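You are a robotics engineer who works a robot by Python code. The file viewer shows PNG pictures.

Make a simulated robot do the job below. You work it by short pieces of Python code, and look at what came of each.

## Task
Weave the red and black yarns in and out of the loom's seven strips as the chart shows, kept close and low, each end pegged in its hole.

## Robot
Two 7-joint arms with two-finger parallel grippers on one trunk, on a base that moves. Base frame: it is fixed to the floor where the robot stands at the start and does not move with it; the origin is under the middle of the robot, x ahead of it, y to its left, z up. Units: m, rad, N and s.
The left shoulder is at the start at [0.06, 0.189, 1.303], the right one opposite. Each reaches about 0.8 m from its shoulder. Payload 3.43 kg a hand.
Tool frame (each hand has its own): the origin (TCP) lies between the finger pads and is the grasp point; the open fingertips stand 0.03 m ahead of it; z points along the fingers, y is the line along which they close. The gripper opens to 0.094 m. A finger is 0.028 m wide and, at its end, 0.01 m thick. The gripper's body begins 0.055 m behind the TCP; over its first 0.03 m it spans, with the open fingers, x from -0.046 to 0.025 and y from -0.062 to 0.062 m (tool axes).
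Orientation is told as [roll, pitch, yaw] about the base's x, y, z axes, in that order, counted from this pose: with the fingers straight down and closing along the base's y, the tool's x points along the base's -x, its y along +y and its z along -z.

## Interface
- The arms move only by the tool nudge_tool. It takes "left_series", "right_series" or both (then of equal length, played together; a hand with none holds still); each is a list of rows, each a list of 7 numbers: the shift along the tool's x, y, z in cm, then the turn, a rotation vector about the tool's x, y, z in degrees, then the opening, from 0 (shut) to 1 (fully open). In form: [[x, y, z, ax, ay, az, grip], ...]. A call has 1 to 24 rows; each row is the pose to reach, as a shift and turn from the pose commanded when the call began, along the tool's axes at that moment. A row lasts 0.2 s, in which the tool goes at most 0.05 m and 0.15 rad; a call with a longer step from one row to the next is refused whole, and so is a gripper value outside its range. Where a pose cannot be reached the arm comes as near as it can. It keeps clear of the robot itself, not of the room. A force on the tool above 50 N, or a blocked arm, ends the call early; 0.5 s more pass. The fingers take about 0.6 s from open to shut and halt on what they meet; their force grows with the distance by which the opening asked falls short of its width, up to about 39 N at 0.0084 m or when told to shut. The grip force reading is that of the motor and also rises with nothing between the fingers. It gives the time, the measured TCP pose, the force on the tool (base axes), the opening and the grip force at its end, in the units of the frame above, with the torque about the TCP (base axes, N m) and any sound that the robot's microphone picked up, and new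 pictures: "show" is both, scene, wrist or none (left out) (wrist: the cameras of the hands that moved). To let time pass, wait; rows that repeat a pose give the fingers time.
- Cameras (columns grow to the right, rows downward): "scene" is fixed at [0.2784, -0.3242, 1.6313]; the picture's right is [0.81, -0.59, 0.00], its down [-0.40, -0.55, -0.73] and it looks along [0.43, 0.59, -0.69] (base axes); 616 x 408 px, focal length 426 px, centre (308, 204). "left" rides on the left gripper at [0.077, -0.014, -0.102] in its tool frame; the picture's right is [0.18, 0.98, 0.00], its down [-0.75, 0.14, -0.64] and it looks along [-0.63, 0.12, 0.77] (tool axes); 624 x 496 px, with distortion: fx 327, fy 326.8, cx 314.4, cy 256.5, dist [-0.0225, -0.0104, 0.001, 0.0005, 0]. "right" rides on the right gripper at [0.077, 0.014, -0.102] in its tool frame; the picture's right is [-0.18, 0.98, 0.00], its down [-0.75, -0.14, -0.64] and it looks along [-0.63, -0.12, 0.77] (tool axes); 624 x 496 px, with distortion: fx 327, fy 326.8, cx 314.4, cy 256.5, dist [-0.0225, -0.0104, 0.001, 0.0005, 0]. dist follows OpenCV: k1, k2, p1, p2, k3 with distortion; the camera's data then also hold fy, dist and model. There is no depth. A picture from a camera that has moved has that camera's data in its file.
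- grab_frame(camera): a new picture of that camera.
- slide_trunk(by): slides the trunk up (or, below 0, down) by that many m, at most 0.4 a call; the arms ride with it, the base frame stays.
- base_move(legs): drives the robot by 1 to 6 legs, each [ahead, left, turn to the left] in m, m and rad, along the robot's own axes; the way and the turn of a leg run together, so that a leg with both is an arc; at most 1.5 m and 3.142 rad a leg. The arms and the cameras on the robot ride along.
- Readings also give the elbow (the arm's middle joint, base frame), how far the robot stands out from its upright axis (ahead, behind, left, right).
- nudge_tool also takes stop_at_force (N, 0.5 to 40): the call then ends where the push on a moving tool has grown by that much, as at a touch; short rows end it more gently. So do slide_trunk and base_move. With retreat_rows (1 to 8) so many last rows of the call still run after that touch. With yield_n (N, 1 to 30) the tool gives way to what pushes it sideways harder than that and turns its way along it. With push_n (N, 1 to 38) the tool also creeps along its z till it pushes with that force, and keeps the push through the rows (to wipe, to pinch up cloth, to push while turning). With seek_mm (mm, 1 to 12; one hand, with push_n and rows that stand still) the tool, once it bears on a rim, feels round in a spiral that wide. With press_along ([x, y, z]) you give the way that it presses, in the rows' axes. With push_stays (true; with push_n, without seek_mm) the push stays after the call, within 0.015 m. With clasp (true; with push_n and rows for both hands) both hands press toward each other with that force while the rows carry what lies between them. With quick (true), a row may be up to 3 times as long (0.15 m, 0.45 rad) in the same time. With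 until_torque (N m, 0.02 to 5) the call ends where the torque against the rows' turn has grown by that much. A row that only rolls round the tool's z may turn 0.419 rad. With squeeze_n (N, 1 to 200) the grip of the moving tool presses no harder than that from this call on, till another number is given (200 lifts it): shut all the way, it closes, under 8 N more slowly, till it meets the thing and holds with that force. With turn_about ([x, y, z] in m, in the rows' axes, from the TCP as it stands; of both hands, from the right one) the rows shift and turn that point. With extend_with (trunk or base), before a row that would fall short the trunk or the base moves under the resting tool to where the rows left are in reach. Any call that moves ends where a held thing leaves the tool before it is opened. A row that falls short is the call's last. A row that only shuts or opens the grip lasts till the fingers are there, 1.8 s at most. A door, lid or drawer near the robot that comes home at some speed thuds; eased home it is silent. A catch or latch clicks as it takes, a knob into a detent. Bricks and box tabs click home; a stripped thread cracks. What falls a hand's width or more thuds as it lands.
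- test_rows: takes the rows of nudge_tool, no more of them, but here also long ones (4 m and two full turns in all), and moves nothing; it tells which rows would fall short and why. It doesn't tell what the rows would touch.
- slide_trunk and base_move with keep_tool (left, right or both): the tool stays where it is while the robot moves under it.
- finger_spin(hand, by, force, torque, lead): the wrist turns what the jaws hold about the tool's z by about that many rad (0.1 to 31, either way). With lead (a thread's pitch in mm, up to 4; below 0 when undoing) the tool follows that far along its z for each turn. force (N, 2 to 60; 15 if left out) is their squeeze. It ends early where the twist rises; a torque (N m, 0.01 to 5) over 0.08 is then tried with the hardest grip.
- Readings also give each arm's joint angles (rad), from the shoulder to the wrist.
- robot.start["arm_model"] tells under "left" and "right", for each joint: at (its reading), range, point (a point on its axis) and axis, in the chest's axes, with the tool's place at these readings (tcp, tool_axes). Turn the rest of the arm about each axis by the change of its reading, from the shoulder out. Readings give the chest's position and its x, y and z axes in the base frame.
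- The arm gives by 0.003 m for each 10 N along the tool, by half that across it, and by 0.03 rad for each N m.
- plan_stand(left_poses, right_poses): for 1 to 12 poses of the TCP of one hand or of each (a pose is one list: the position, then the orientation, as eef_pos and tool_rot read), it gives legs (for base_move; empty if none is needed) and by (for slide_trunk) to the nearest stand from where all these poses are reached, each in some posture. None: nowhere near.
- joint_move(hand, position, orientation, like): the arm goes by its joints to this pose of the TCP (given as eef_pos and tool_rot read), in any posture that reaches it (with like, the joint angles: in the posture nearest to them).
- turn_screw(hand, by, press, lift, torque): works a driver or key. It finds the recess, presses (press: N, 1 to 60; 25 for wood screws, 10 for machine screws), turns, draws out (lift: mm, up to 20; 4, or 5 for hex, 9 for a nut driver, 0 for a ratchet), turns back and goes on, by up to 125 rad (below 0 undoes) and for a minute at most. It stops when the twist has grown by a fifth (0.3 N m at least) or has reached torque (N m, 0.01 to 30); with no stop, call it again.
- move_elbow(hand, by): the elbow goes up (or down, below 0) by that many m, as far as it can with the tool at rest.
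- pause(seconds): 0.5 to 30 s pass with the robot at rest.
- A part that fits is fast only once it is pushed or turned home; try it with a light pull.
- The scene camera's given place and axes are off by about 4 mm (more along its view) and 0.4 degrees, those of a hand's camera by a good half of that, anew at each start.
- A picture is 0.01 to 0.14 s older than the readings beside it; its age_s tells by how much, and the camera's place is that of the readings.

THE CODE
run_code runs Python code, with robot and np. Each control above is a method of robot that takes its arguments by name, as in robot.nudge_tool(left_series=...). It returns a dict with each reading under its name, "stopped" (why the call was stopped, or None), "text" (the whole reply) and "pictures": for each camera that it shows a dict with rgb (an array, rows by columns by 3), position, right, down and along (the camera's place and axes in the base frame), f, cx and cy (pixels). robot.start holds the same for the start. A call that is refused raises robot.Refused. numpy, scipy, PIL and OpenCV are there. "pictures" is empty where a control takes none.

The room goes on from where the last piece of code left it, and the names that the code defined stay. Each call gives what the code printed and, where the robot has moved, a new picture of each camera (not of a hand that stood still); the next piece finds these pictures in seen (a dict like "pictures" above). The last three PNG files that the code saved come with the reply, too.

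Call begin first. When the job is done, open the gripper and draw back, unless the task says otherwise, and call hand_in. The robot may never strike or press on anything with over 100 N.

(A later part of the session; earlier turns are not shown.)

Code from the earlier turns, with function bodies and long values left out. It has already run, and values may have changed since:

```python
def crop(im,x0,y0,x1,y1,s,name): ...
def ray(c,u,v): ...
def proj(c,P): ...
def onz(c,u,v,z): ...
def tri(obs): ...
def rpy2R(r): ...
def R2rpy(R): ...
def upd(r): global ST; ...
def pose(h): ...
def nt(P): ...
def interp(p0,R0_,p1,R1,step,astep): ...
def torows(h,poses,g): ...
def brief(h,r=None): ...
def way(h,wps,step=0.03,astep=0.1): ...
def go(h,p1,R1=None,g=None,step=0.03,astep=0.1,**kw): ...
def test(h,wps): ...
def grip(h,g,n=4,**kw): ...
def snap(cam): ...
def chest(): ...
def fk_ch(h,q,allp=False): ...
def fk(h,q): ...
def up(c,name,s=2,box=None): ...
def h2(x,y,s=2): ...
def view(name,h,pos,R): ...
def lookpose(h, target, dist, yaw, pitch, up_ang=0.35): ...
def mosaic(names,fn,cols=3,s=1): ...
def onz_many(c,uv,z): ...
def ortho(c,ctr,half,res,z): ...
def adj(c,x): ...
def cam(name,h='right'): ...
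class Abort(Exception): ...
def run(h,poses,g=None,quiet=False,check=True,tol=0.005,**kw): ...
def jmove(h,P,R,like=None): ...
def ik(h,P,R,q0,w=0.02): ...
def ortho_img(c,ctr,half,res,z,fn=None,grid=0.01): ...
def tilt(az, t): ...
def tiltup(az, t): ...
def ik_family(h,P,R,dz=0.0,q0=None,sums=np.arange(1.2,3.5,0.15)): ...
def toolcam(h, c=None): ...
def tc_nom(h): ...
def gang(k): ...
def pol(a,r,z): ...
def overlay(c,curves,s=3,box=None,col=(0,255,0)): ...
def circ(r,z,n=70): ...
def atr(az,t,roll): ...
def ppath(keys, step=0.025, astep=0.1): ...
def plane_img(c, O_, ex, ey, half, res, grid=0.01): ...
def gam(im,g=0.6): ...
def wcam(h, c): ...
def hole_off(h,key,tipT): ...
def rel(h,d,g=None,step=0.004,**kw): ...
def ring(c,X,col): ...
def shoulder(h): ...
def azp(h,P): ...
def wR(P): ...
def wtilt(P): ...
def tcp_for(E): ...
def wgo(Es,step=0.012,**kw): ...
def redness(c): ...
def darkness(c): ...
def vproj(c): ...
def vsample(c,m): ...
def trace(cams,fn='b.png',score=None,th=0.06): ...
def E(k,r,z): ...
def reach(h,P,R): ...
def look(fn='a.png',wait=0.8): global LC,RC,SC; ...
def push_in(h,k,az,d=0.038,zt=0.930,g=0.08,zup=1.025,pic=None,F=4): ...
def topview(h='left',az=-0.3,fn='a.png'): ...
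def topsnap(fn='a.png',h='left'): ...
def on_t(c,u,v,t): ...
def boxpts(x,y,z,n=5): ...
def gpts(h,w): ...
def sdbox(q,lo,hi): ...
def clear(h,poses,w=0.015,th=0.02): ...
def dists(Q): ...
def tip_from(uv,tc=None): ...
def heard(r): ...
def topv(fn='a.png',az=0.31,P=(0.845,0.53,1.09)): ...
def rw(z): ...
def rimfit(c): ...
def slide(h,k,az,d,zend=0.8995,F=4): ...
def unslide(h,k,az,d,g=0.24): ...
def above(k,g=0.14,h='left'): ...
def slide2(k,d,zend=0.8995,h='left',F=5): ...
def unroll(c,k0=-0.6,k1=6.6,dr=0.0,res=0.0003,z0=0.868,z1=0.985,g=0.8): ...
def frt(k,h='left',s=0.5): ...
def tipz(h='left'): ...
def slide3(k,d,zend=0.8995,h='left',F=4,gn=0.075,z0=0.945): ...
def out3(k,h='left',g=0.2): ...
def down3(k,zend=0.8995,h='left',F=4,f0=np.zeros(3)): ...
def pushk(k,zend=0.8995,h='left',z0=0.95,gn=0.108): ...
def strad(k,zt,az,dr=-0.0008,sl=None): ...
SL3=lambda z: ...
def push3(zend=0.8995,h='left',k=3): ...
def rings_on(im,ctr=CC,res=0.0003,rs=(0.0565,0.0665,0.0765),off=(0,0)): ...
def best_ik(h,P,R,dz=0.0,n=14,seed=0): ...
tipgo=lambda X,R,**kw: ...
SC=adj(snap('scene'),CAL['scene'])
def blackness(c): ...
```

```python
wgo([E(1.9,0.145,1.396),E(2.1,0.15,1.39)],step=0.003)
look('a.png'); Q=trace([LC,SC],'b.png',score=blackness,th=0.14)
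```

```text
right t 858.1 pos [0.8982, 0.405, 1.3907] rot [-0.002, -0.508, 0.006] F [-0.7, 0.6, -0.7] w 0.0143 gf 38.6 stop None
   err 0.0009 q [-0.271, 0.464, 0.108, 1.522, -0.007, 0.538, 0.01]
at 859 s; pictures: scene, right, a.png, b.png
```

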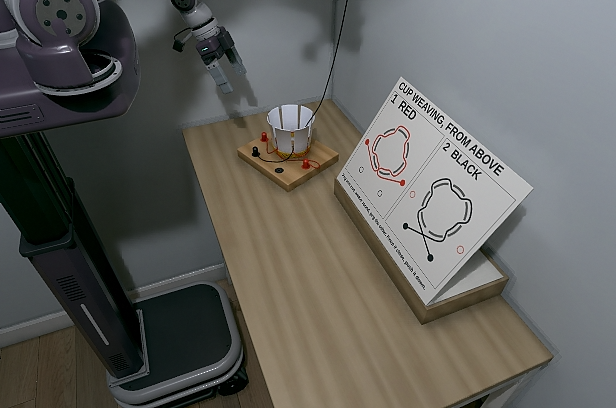

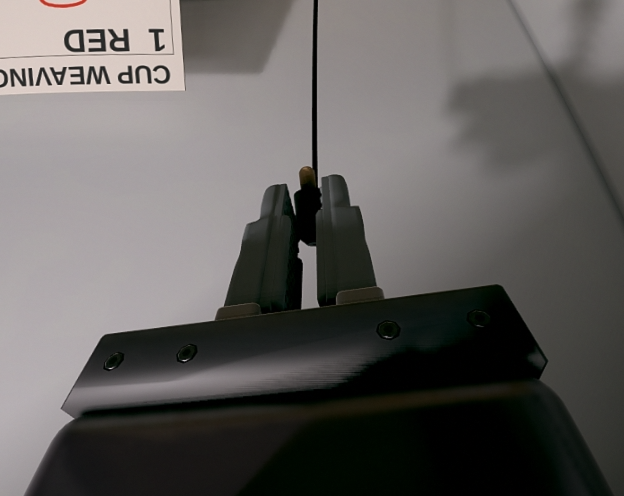

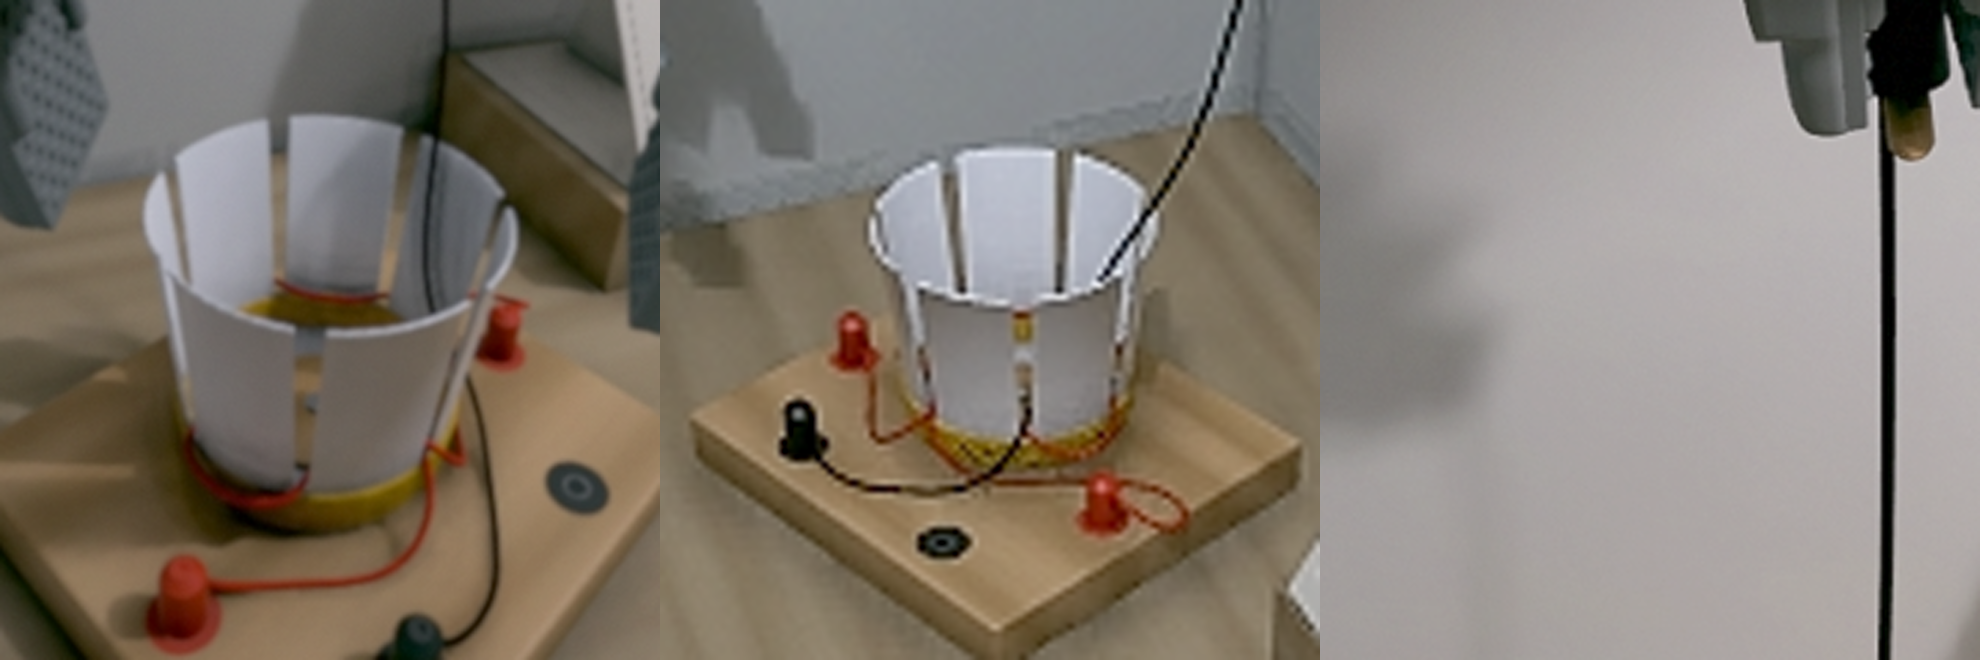

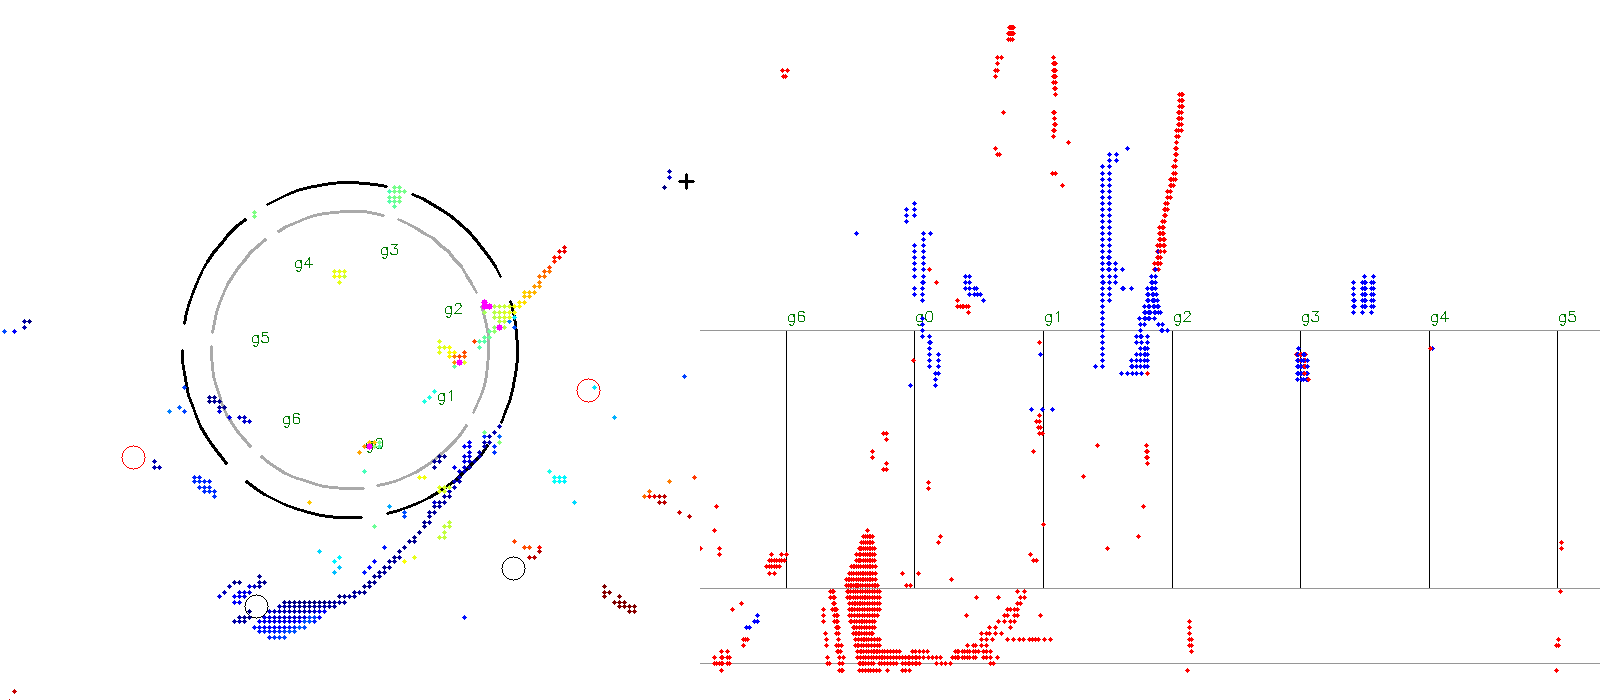

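```python
wgo([E(2.35,0.15,1.385)],step=0.003)
look('a.png'); Q=trace([LC,SC],'b.png',score=blackness,th=0.14)
```

```text
right t 861.7 pos [0.9264, 0.4227, 1.3843] rot [0.005, -0.546, 0.04] F [0.4, -0.8, 0.1] w 0.0143 gf 39.4 stop None
   err 0.0009 q [-0.3, 0.546, 0.098, 1.431, 0.005, 0.52, -0.002]
at 863 s; pictures: scene, right, a.png, b.png
```

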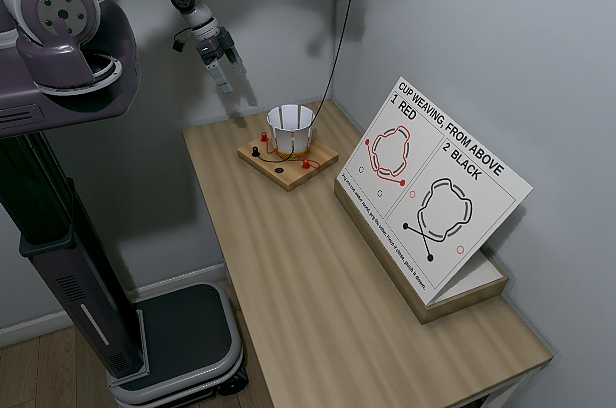

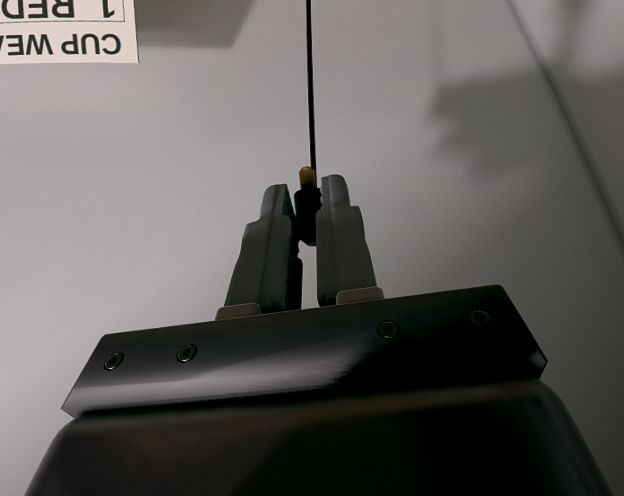

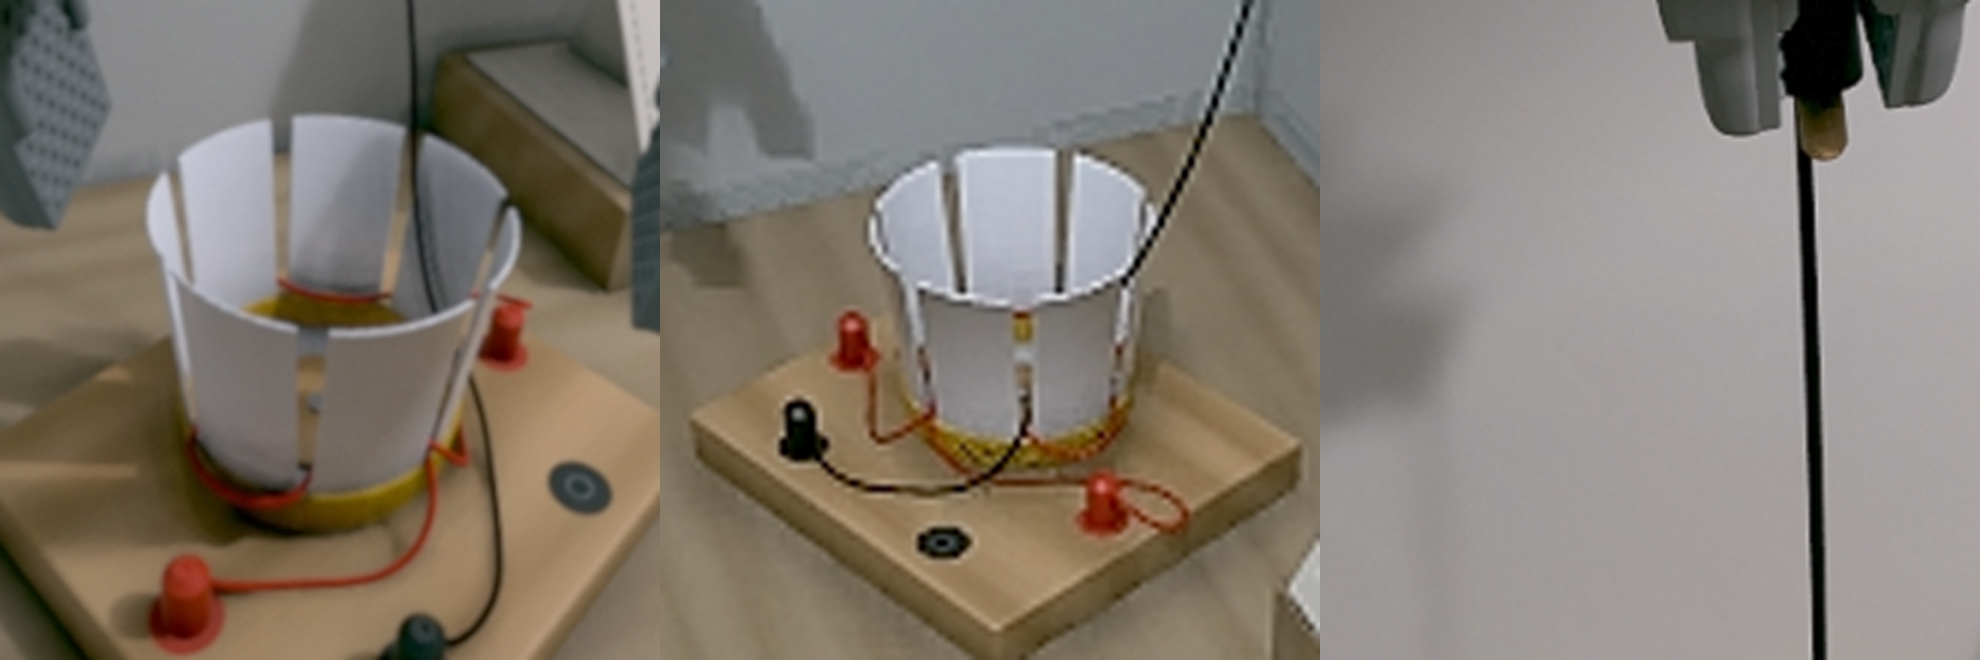

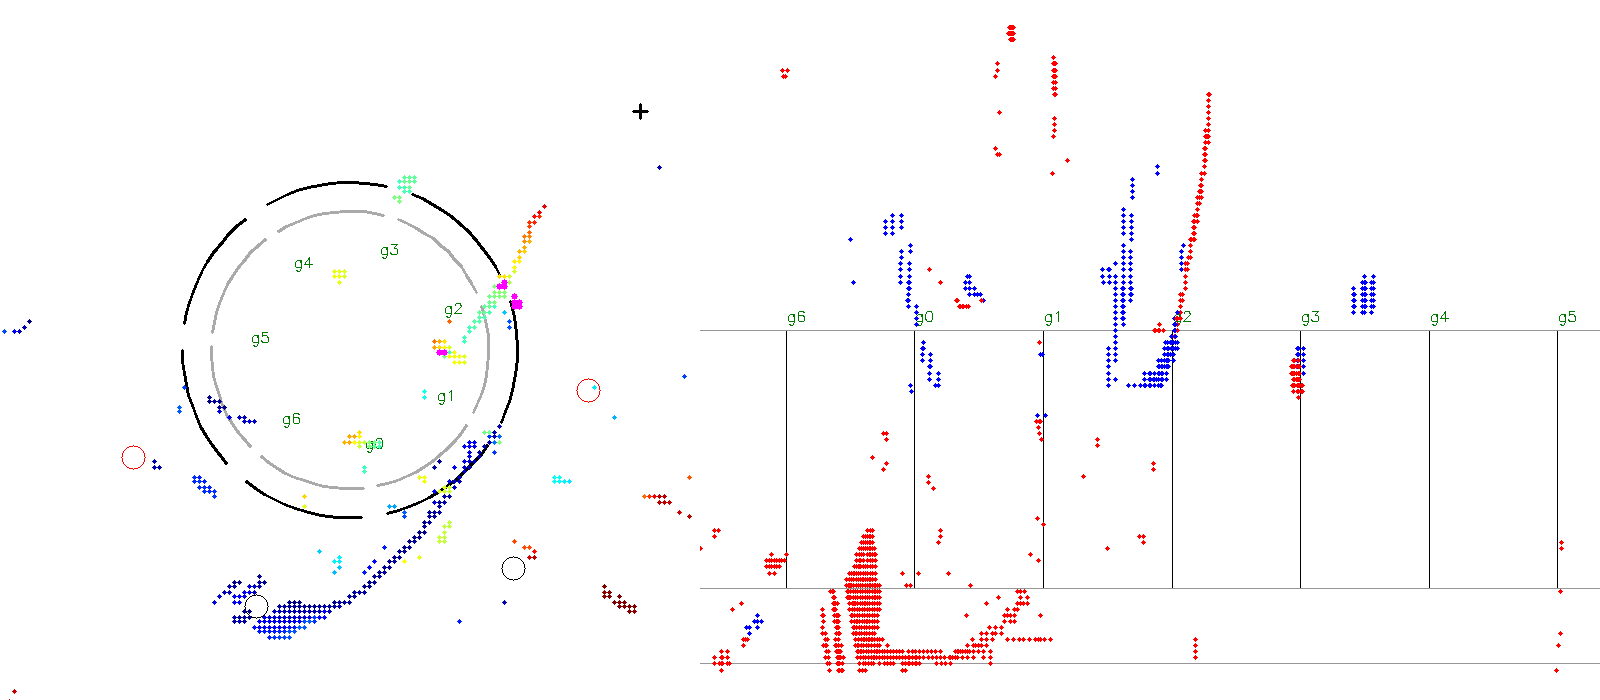

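```python
wgo([E(2.25,0.17,1.372),E(2.2,0.18,1.34)],step=0.004)
look('a.png'); Q=trace([LC,SC],'b.png',score=blackness,th=0.14)
```

```text
right t 866.3 pos [0.9247, 0.3872, 1.34] rot [-0.004, -0.471, -0.007] F [0.0, -0.8, 0.8] w 0.0143 gf 38.7 stop None
   err 0.0006 q [-0.239, 0.62, 0.122, 1.403, 0.0, 0.524, -0.01]
at 867 s; pictures: scene, right, a.png, b.png
```

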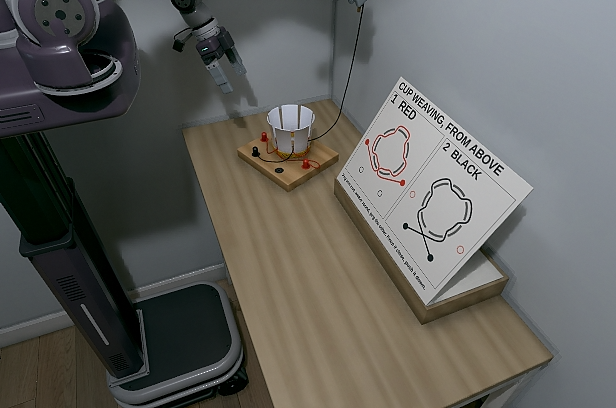

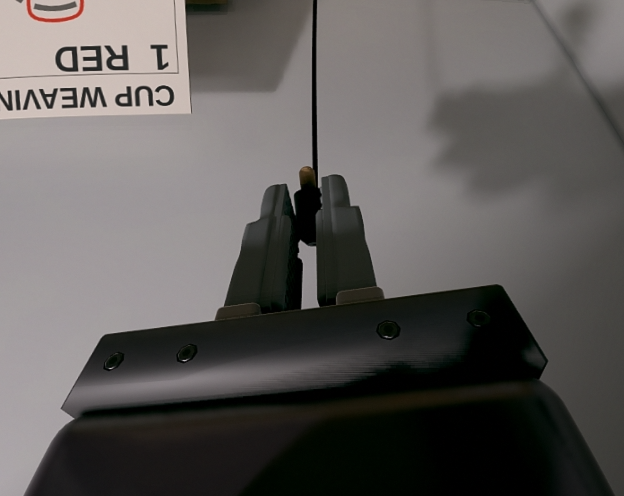

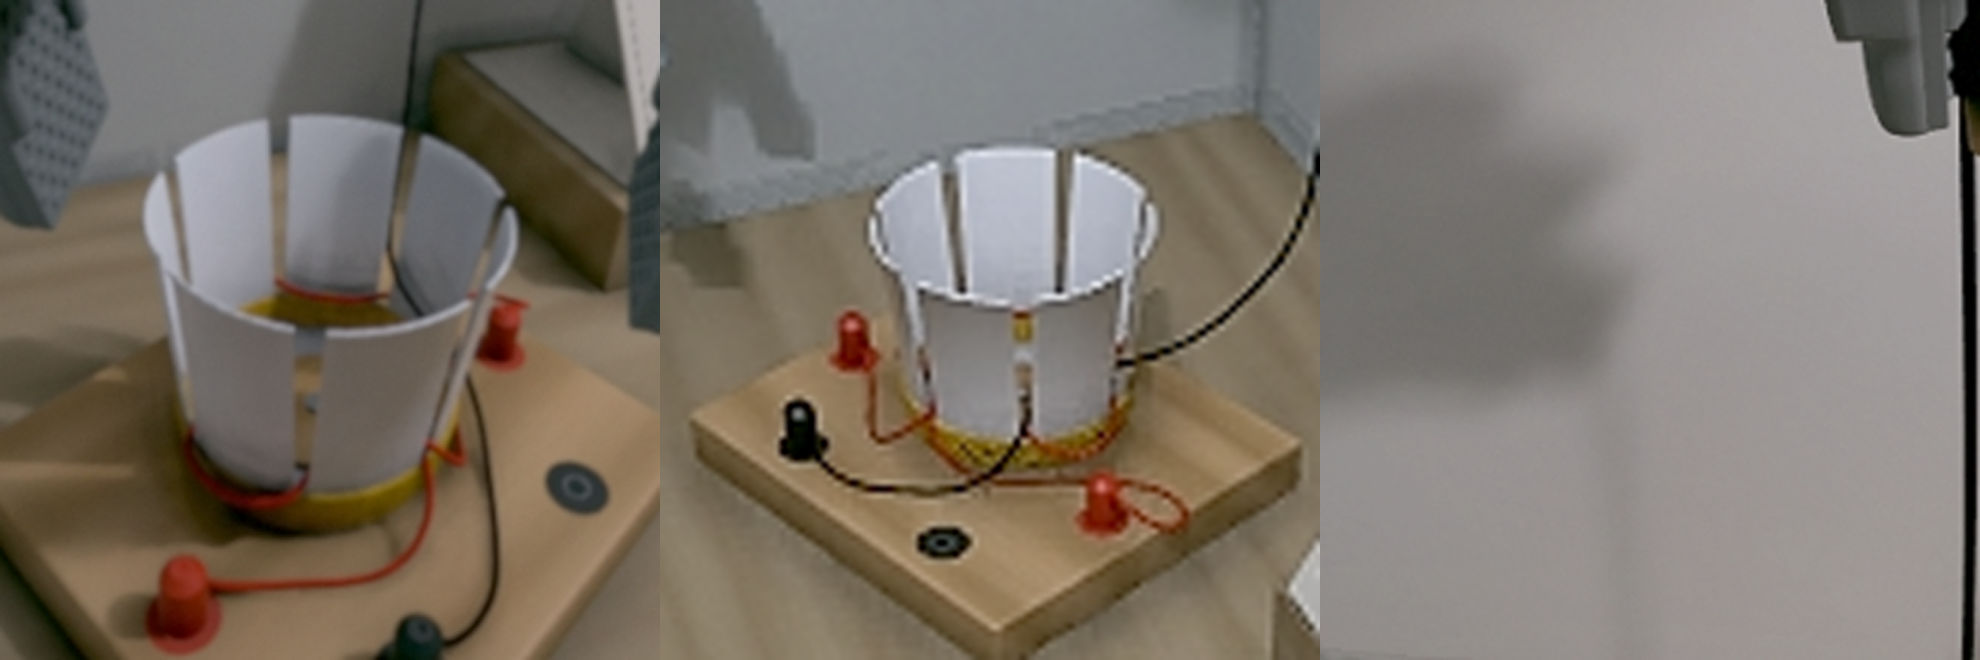

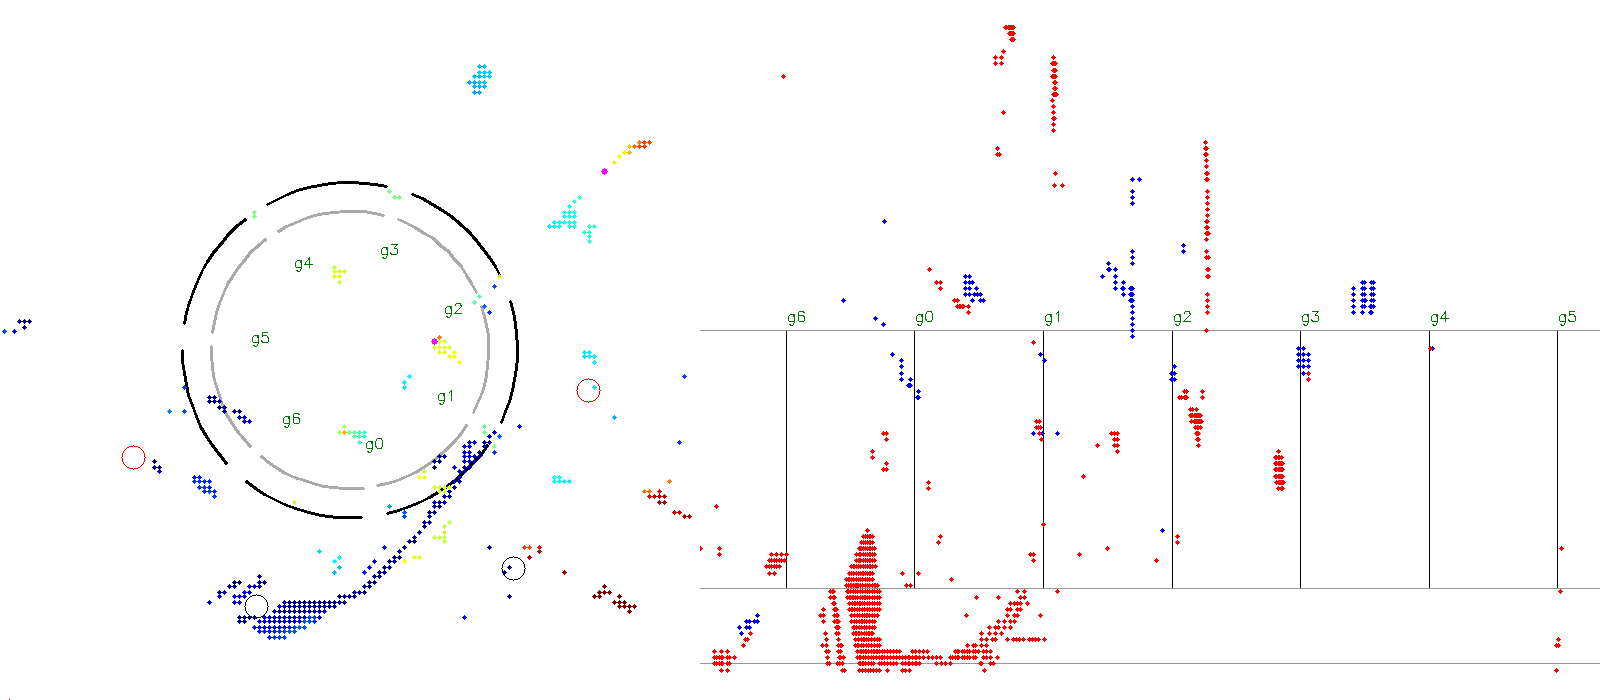

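```python
wgo([E(2.4,0.175,1.295),E(2.9,0.14,1.315),E(3.1,0.10,1.333)],step=0.005)
look('a.png'); Q=trace([LC,SC],'b.png',score=blackness,th=0.14)
```

```text
right t 875.9 pos [0.9274, 0.5162, 1.3326] rot [-0.008, -0.498, 0.209] F [-0.2, 0.1, 0.1] w 0.0143 gf 38.9 stop None
   err 0.0021 q [-0.463, 0.66, 0.131, 1.351, -0.01, 0.503, 0.003]
at 877 s; pictures: scene, right, a.png, b.png
```

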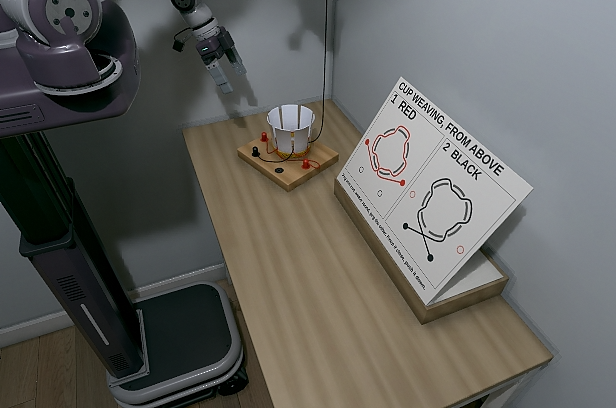

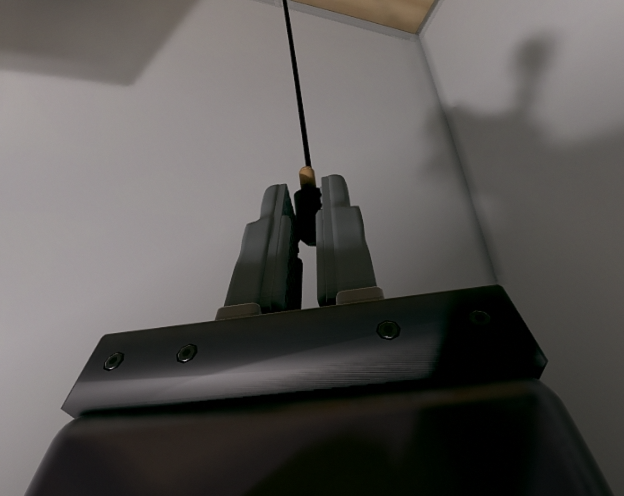

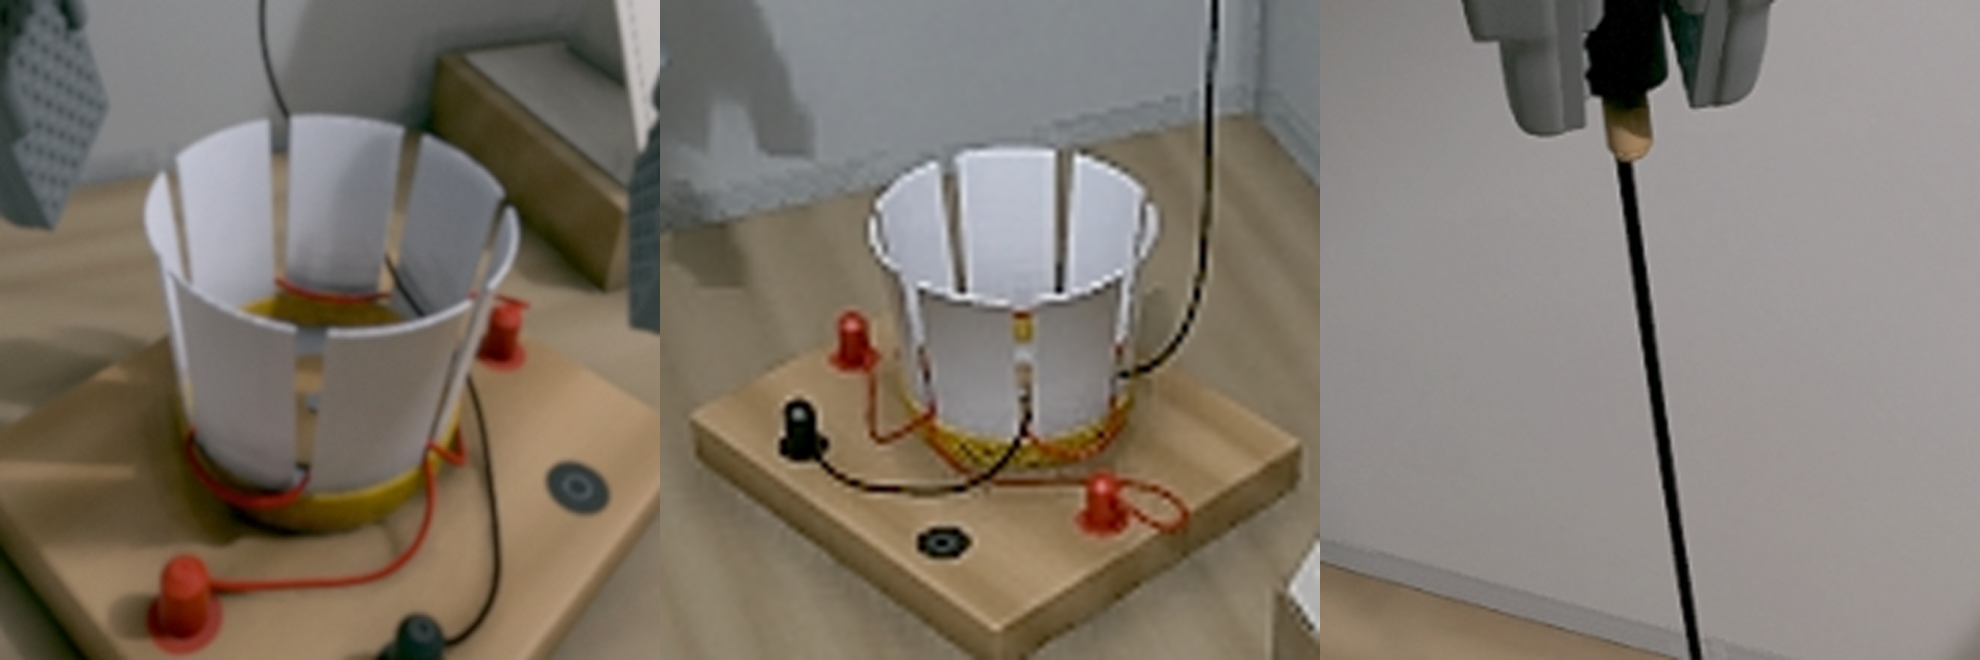

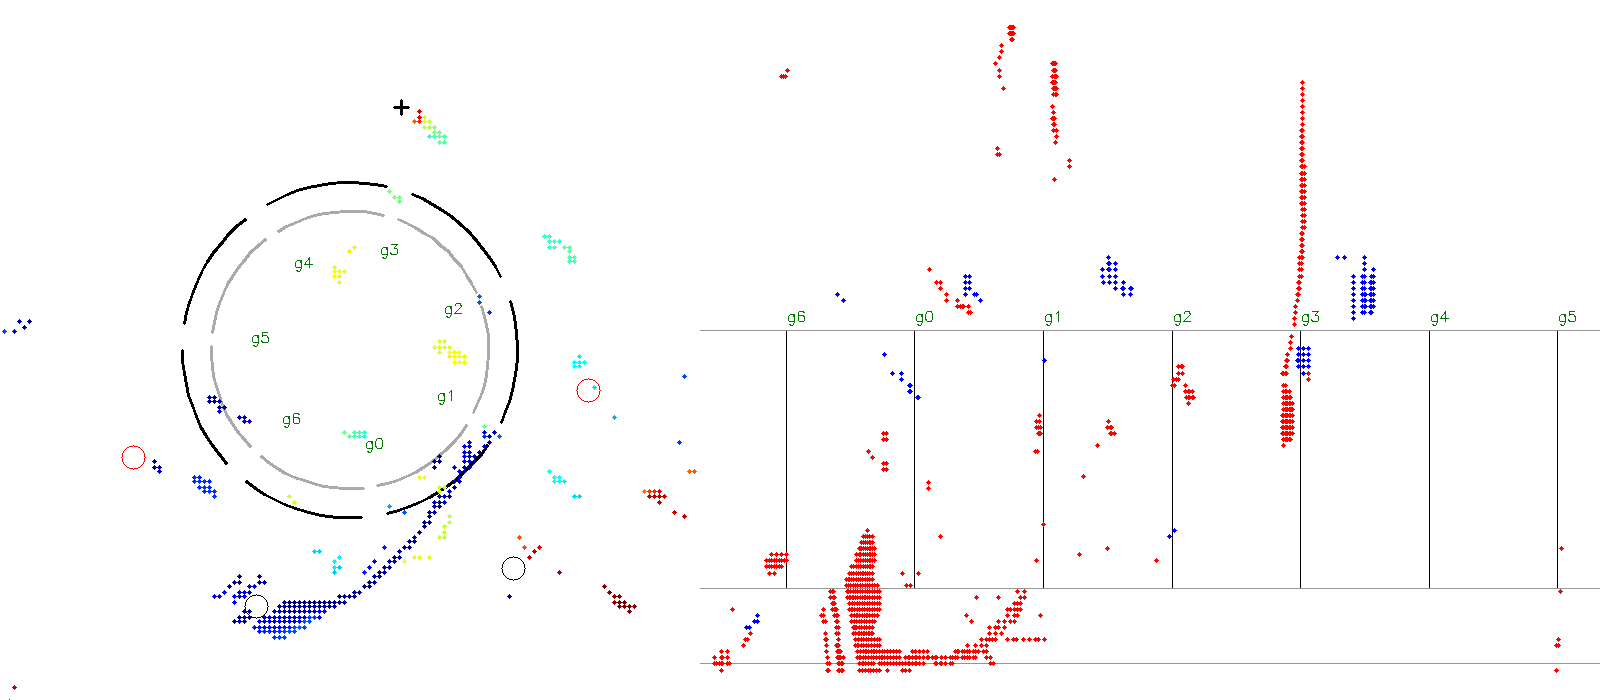

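```python
wgo([E(3.2,0.075,1.333),E(3.3,0.05,1.333)],step=0.004)
look('a.png'); Q=trace([LC,SC],'b.png',score=blackness,th=0.14)
```

```text
right t 880.2 pos [0.8806, 0.5337, 1.3316] rot [-0.003, -0.397, 0.252] F [-0.4, -0.1, 0.4] w 0.0143 gf 38.6 stop None
   err 0.0017 q [-0.511, 0.567, 0.157, 1.459, -0.007, 0.56, 0.007]
at 881 s; pictures: scene, right, a.png, b.png
```

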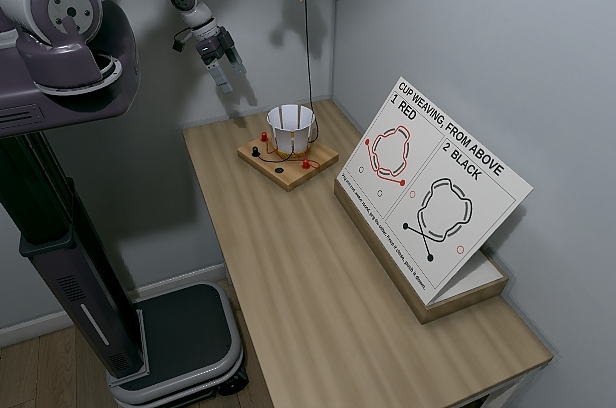

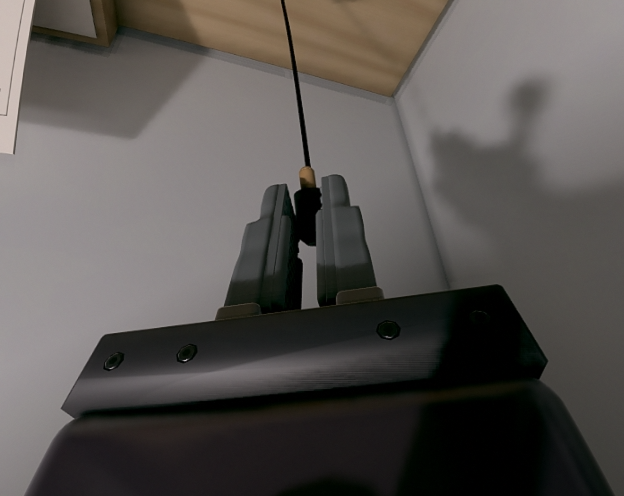

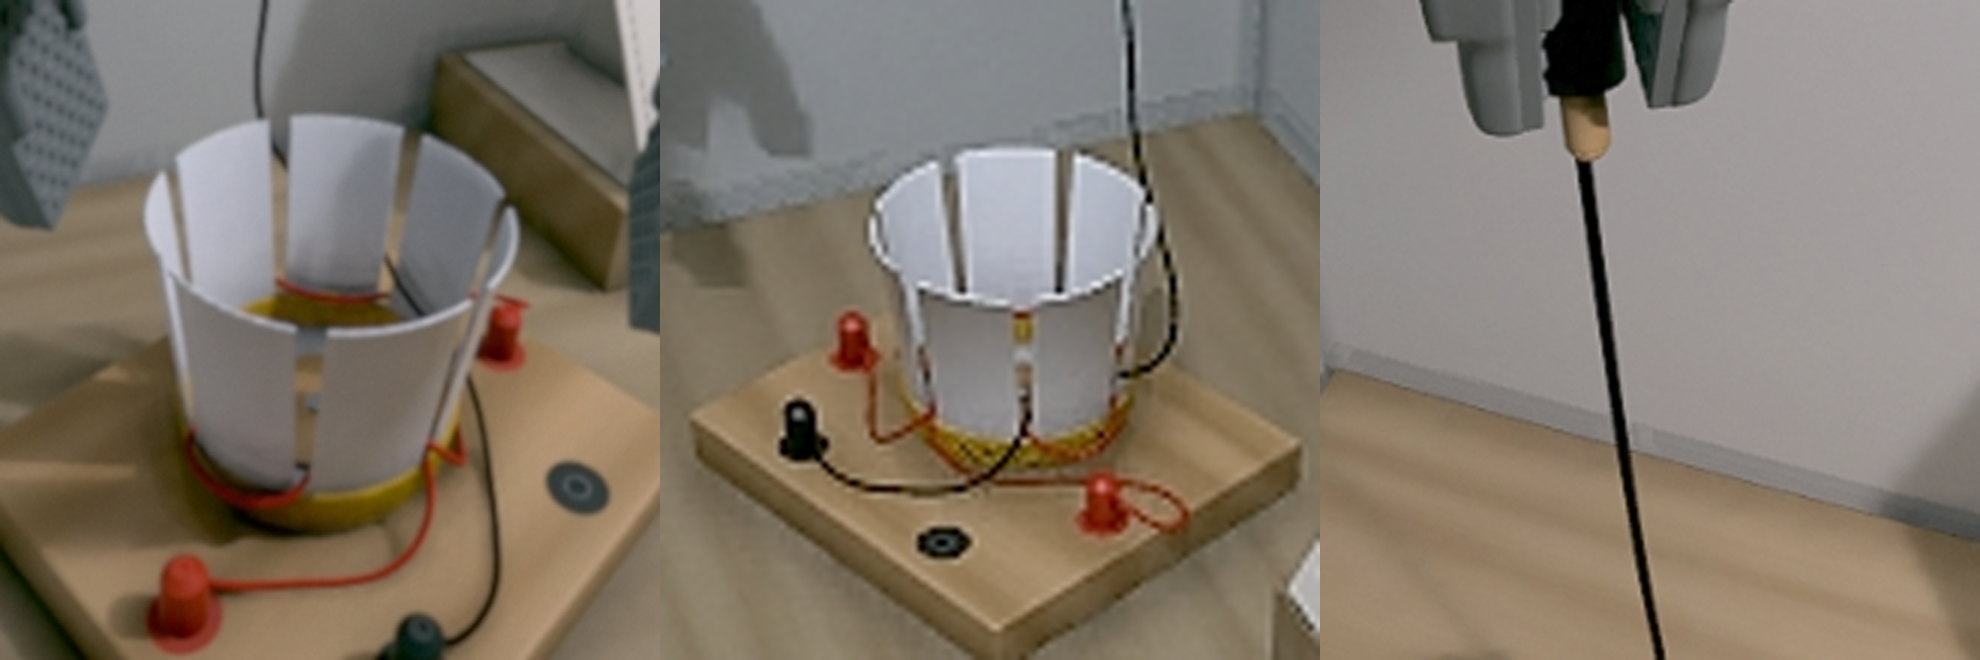

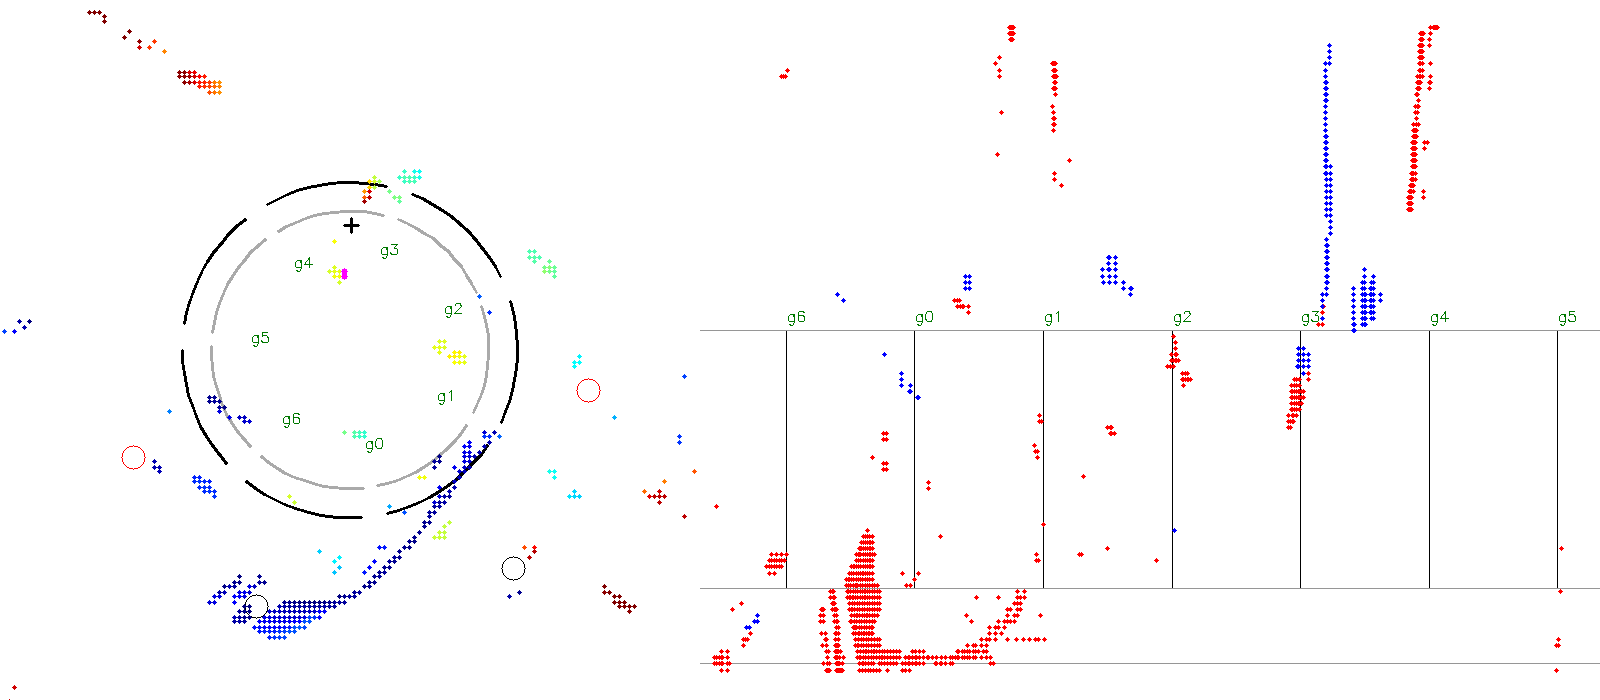

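```python
wgo([E(3.25,0.03,1.336),E(2.9,0.028,1.339)],step=0.003)
look('a.png'); Q=trace([LC,SC],'b.png',score=blackness,th=0.14)
```

```text
right t 883.9 pos [0.8549, 0.5237, 1.3418] rot [0.004, -0.368, 0.248] F [-0.7, -0.3, -0.3] w 0.0143 gf 39.3 stop None
   err 0.0034 q [-0.503, 0.482, 0.173, 1.546, 0.007, 0.571, -0.009]
at 885 s; pictures: scene, right, a.png, b.png
```

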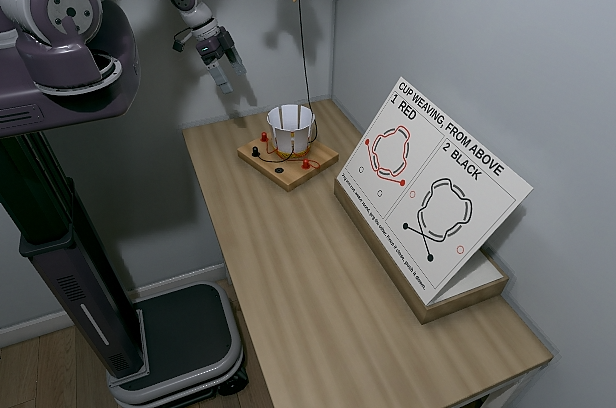

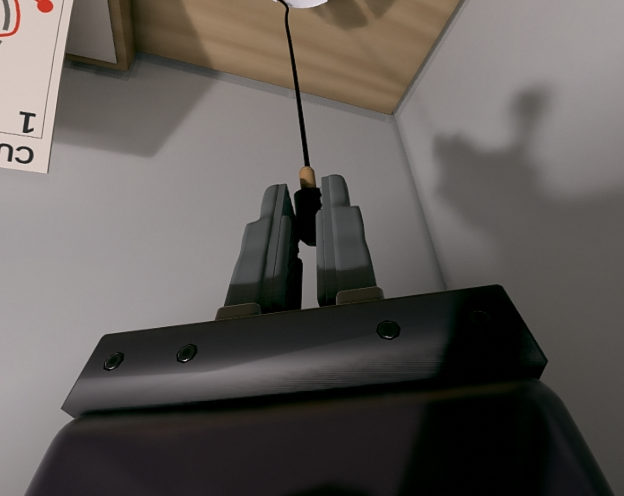

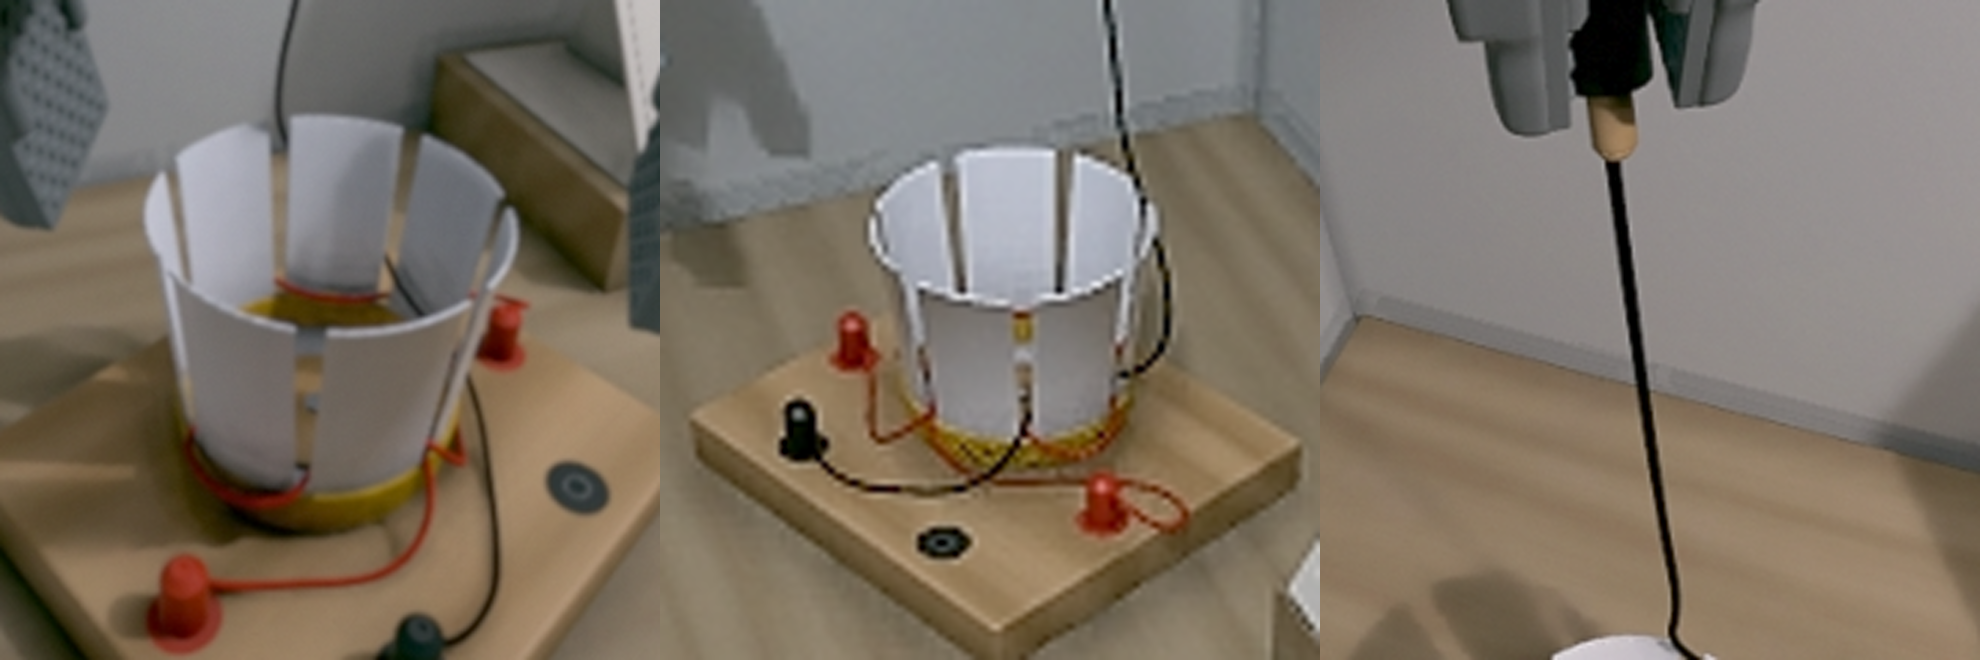

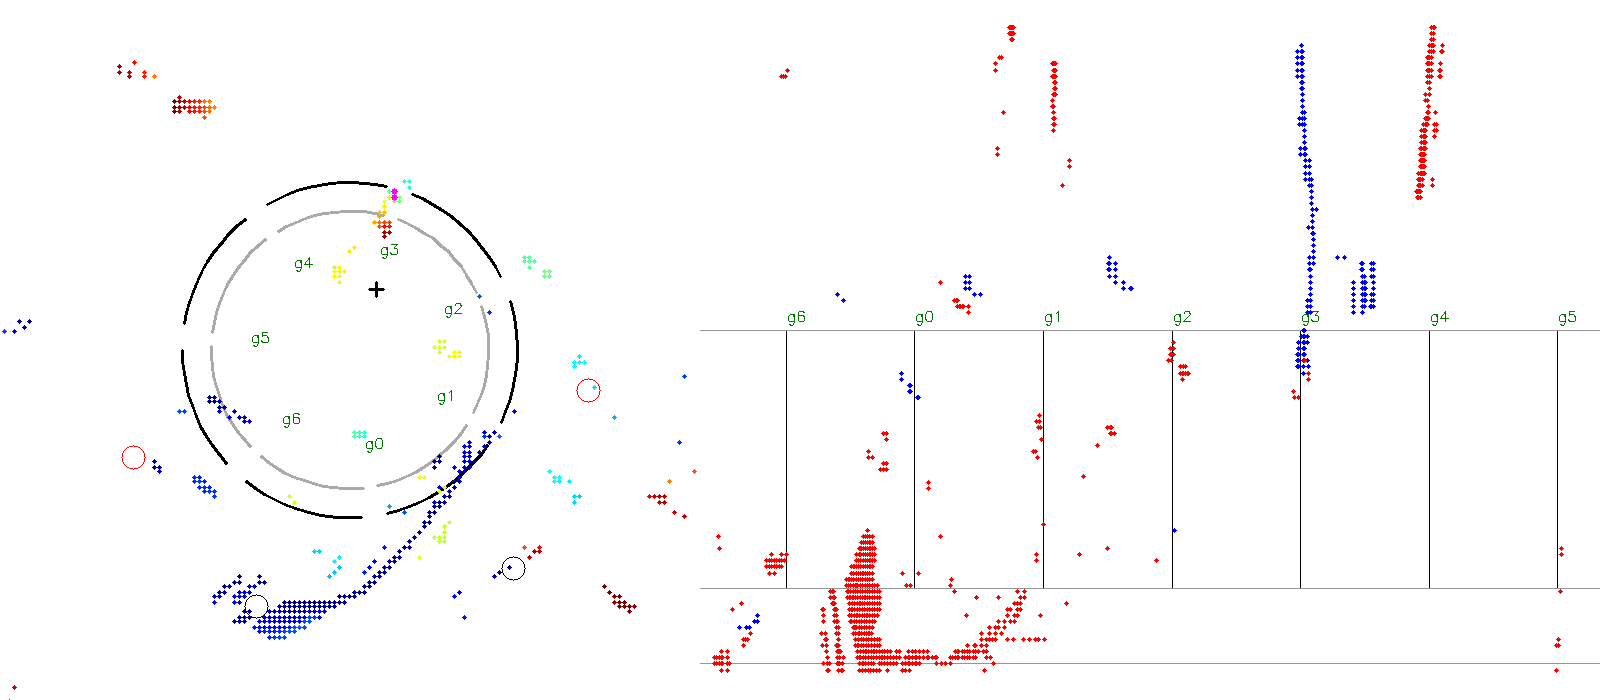

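```python
wgo([E(4.6,0.02,1.33),E(5.5,0.05,1.305),E(5.5,0.052,1.275)],step=0.005)
look('a.png'); Q=trace([LC,SC],'b.png',score=blackness,th=0.14)
```

```text
right t 889.9 pos [0.8155, 0.5806, 1.2753] rot [-0.002, -0.215, 0.375] F [-0.9, -0.5, 0.3] w 0.0143 gf 39.4 stop None
   err 0.0029 q [-0.639, 0.583, 0.22, 1.529, -0.007, 0.593, 0.009]
at 891 s; pictures: scene, right, a.png, b.png
```

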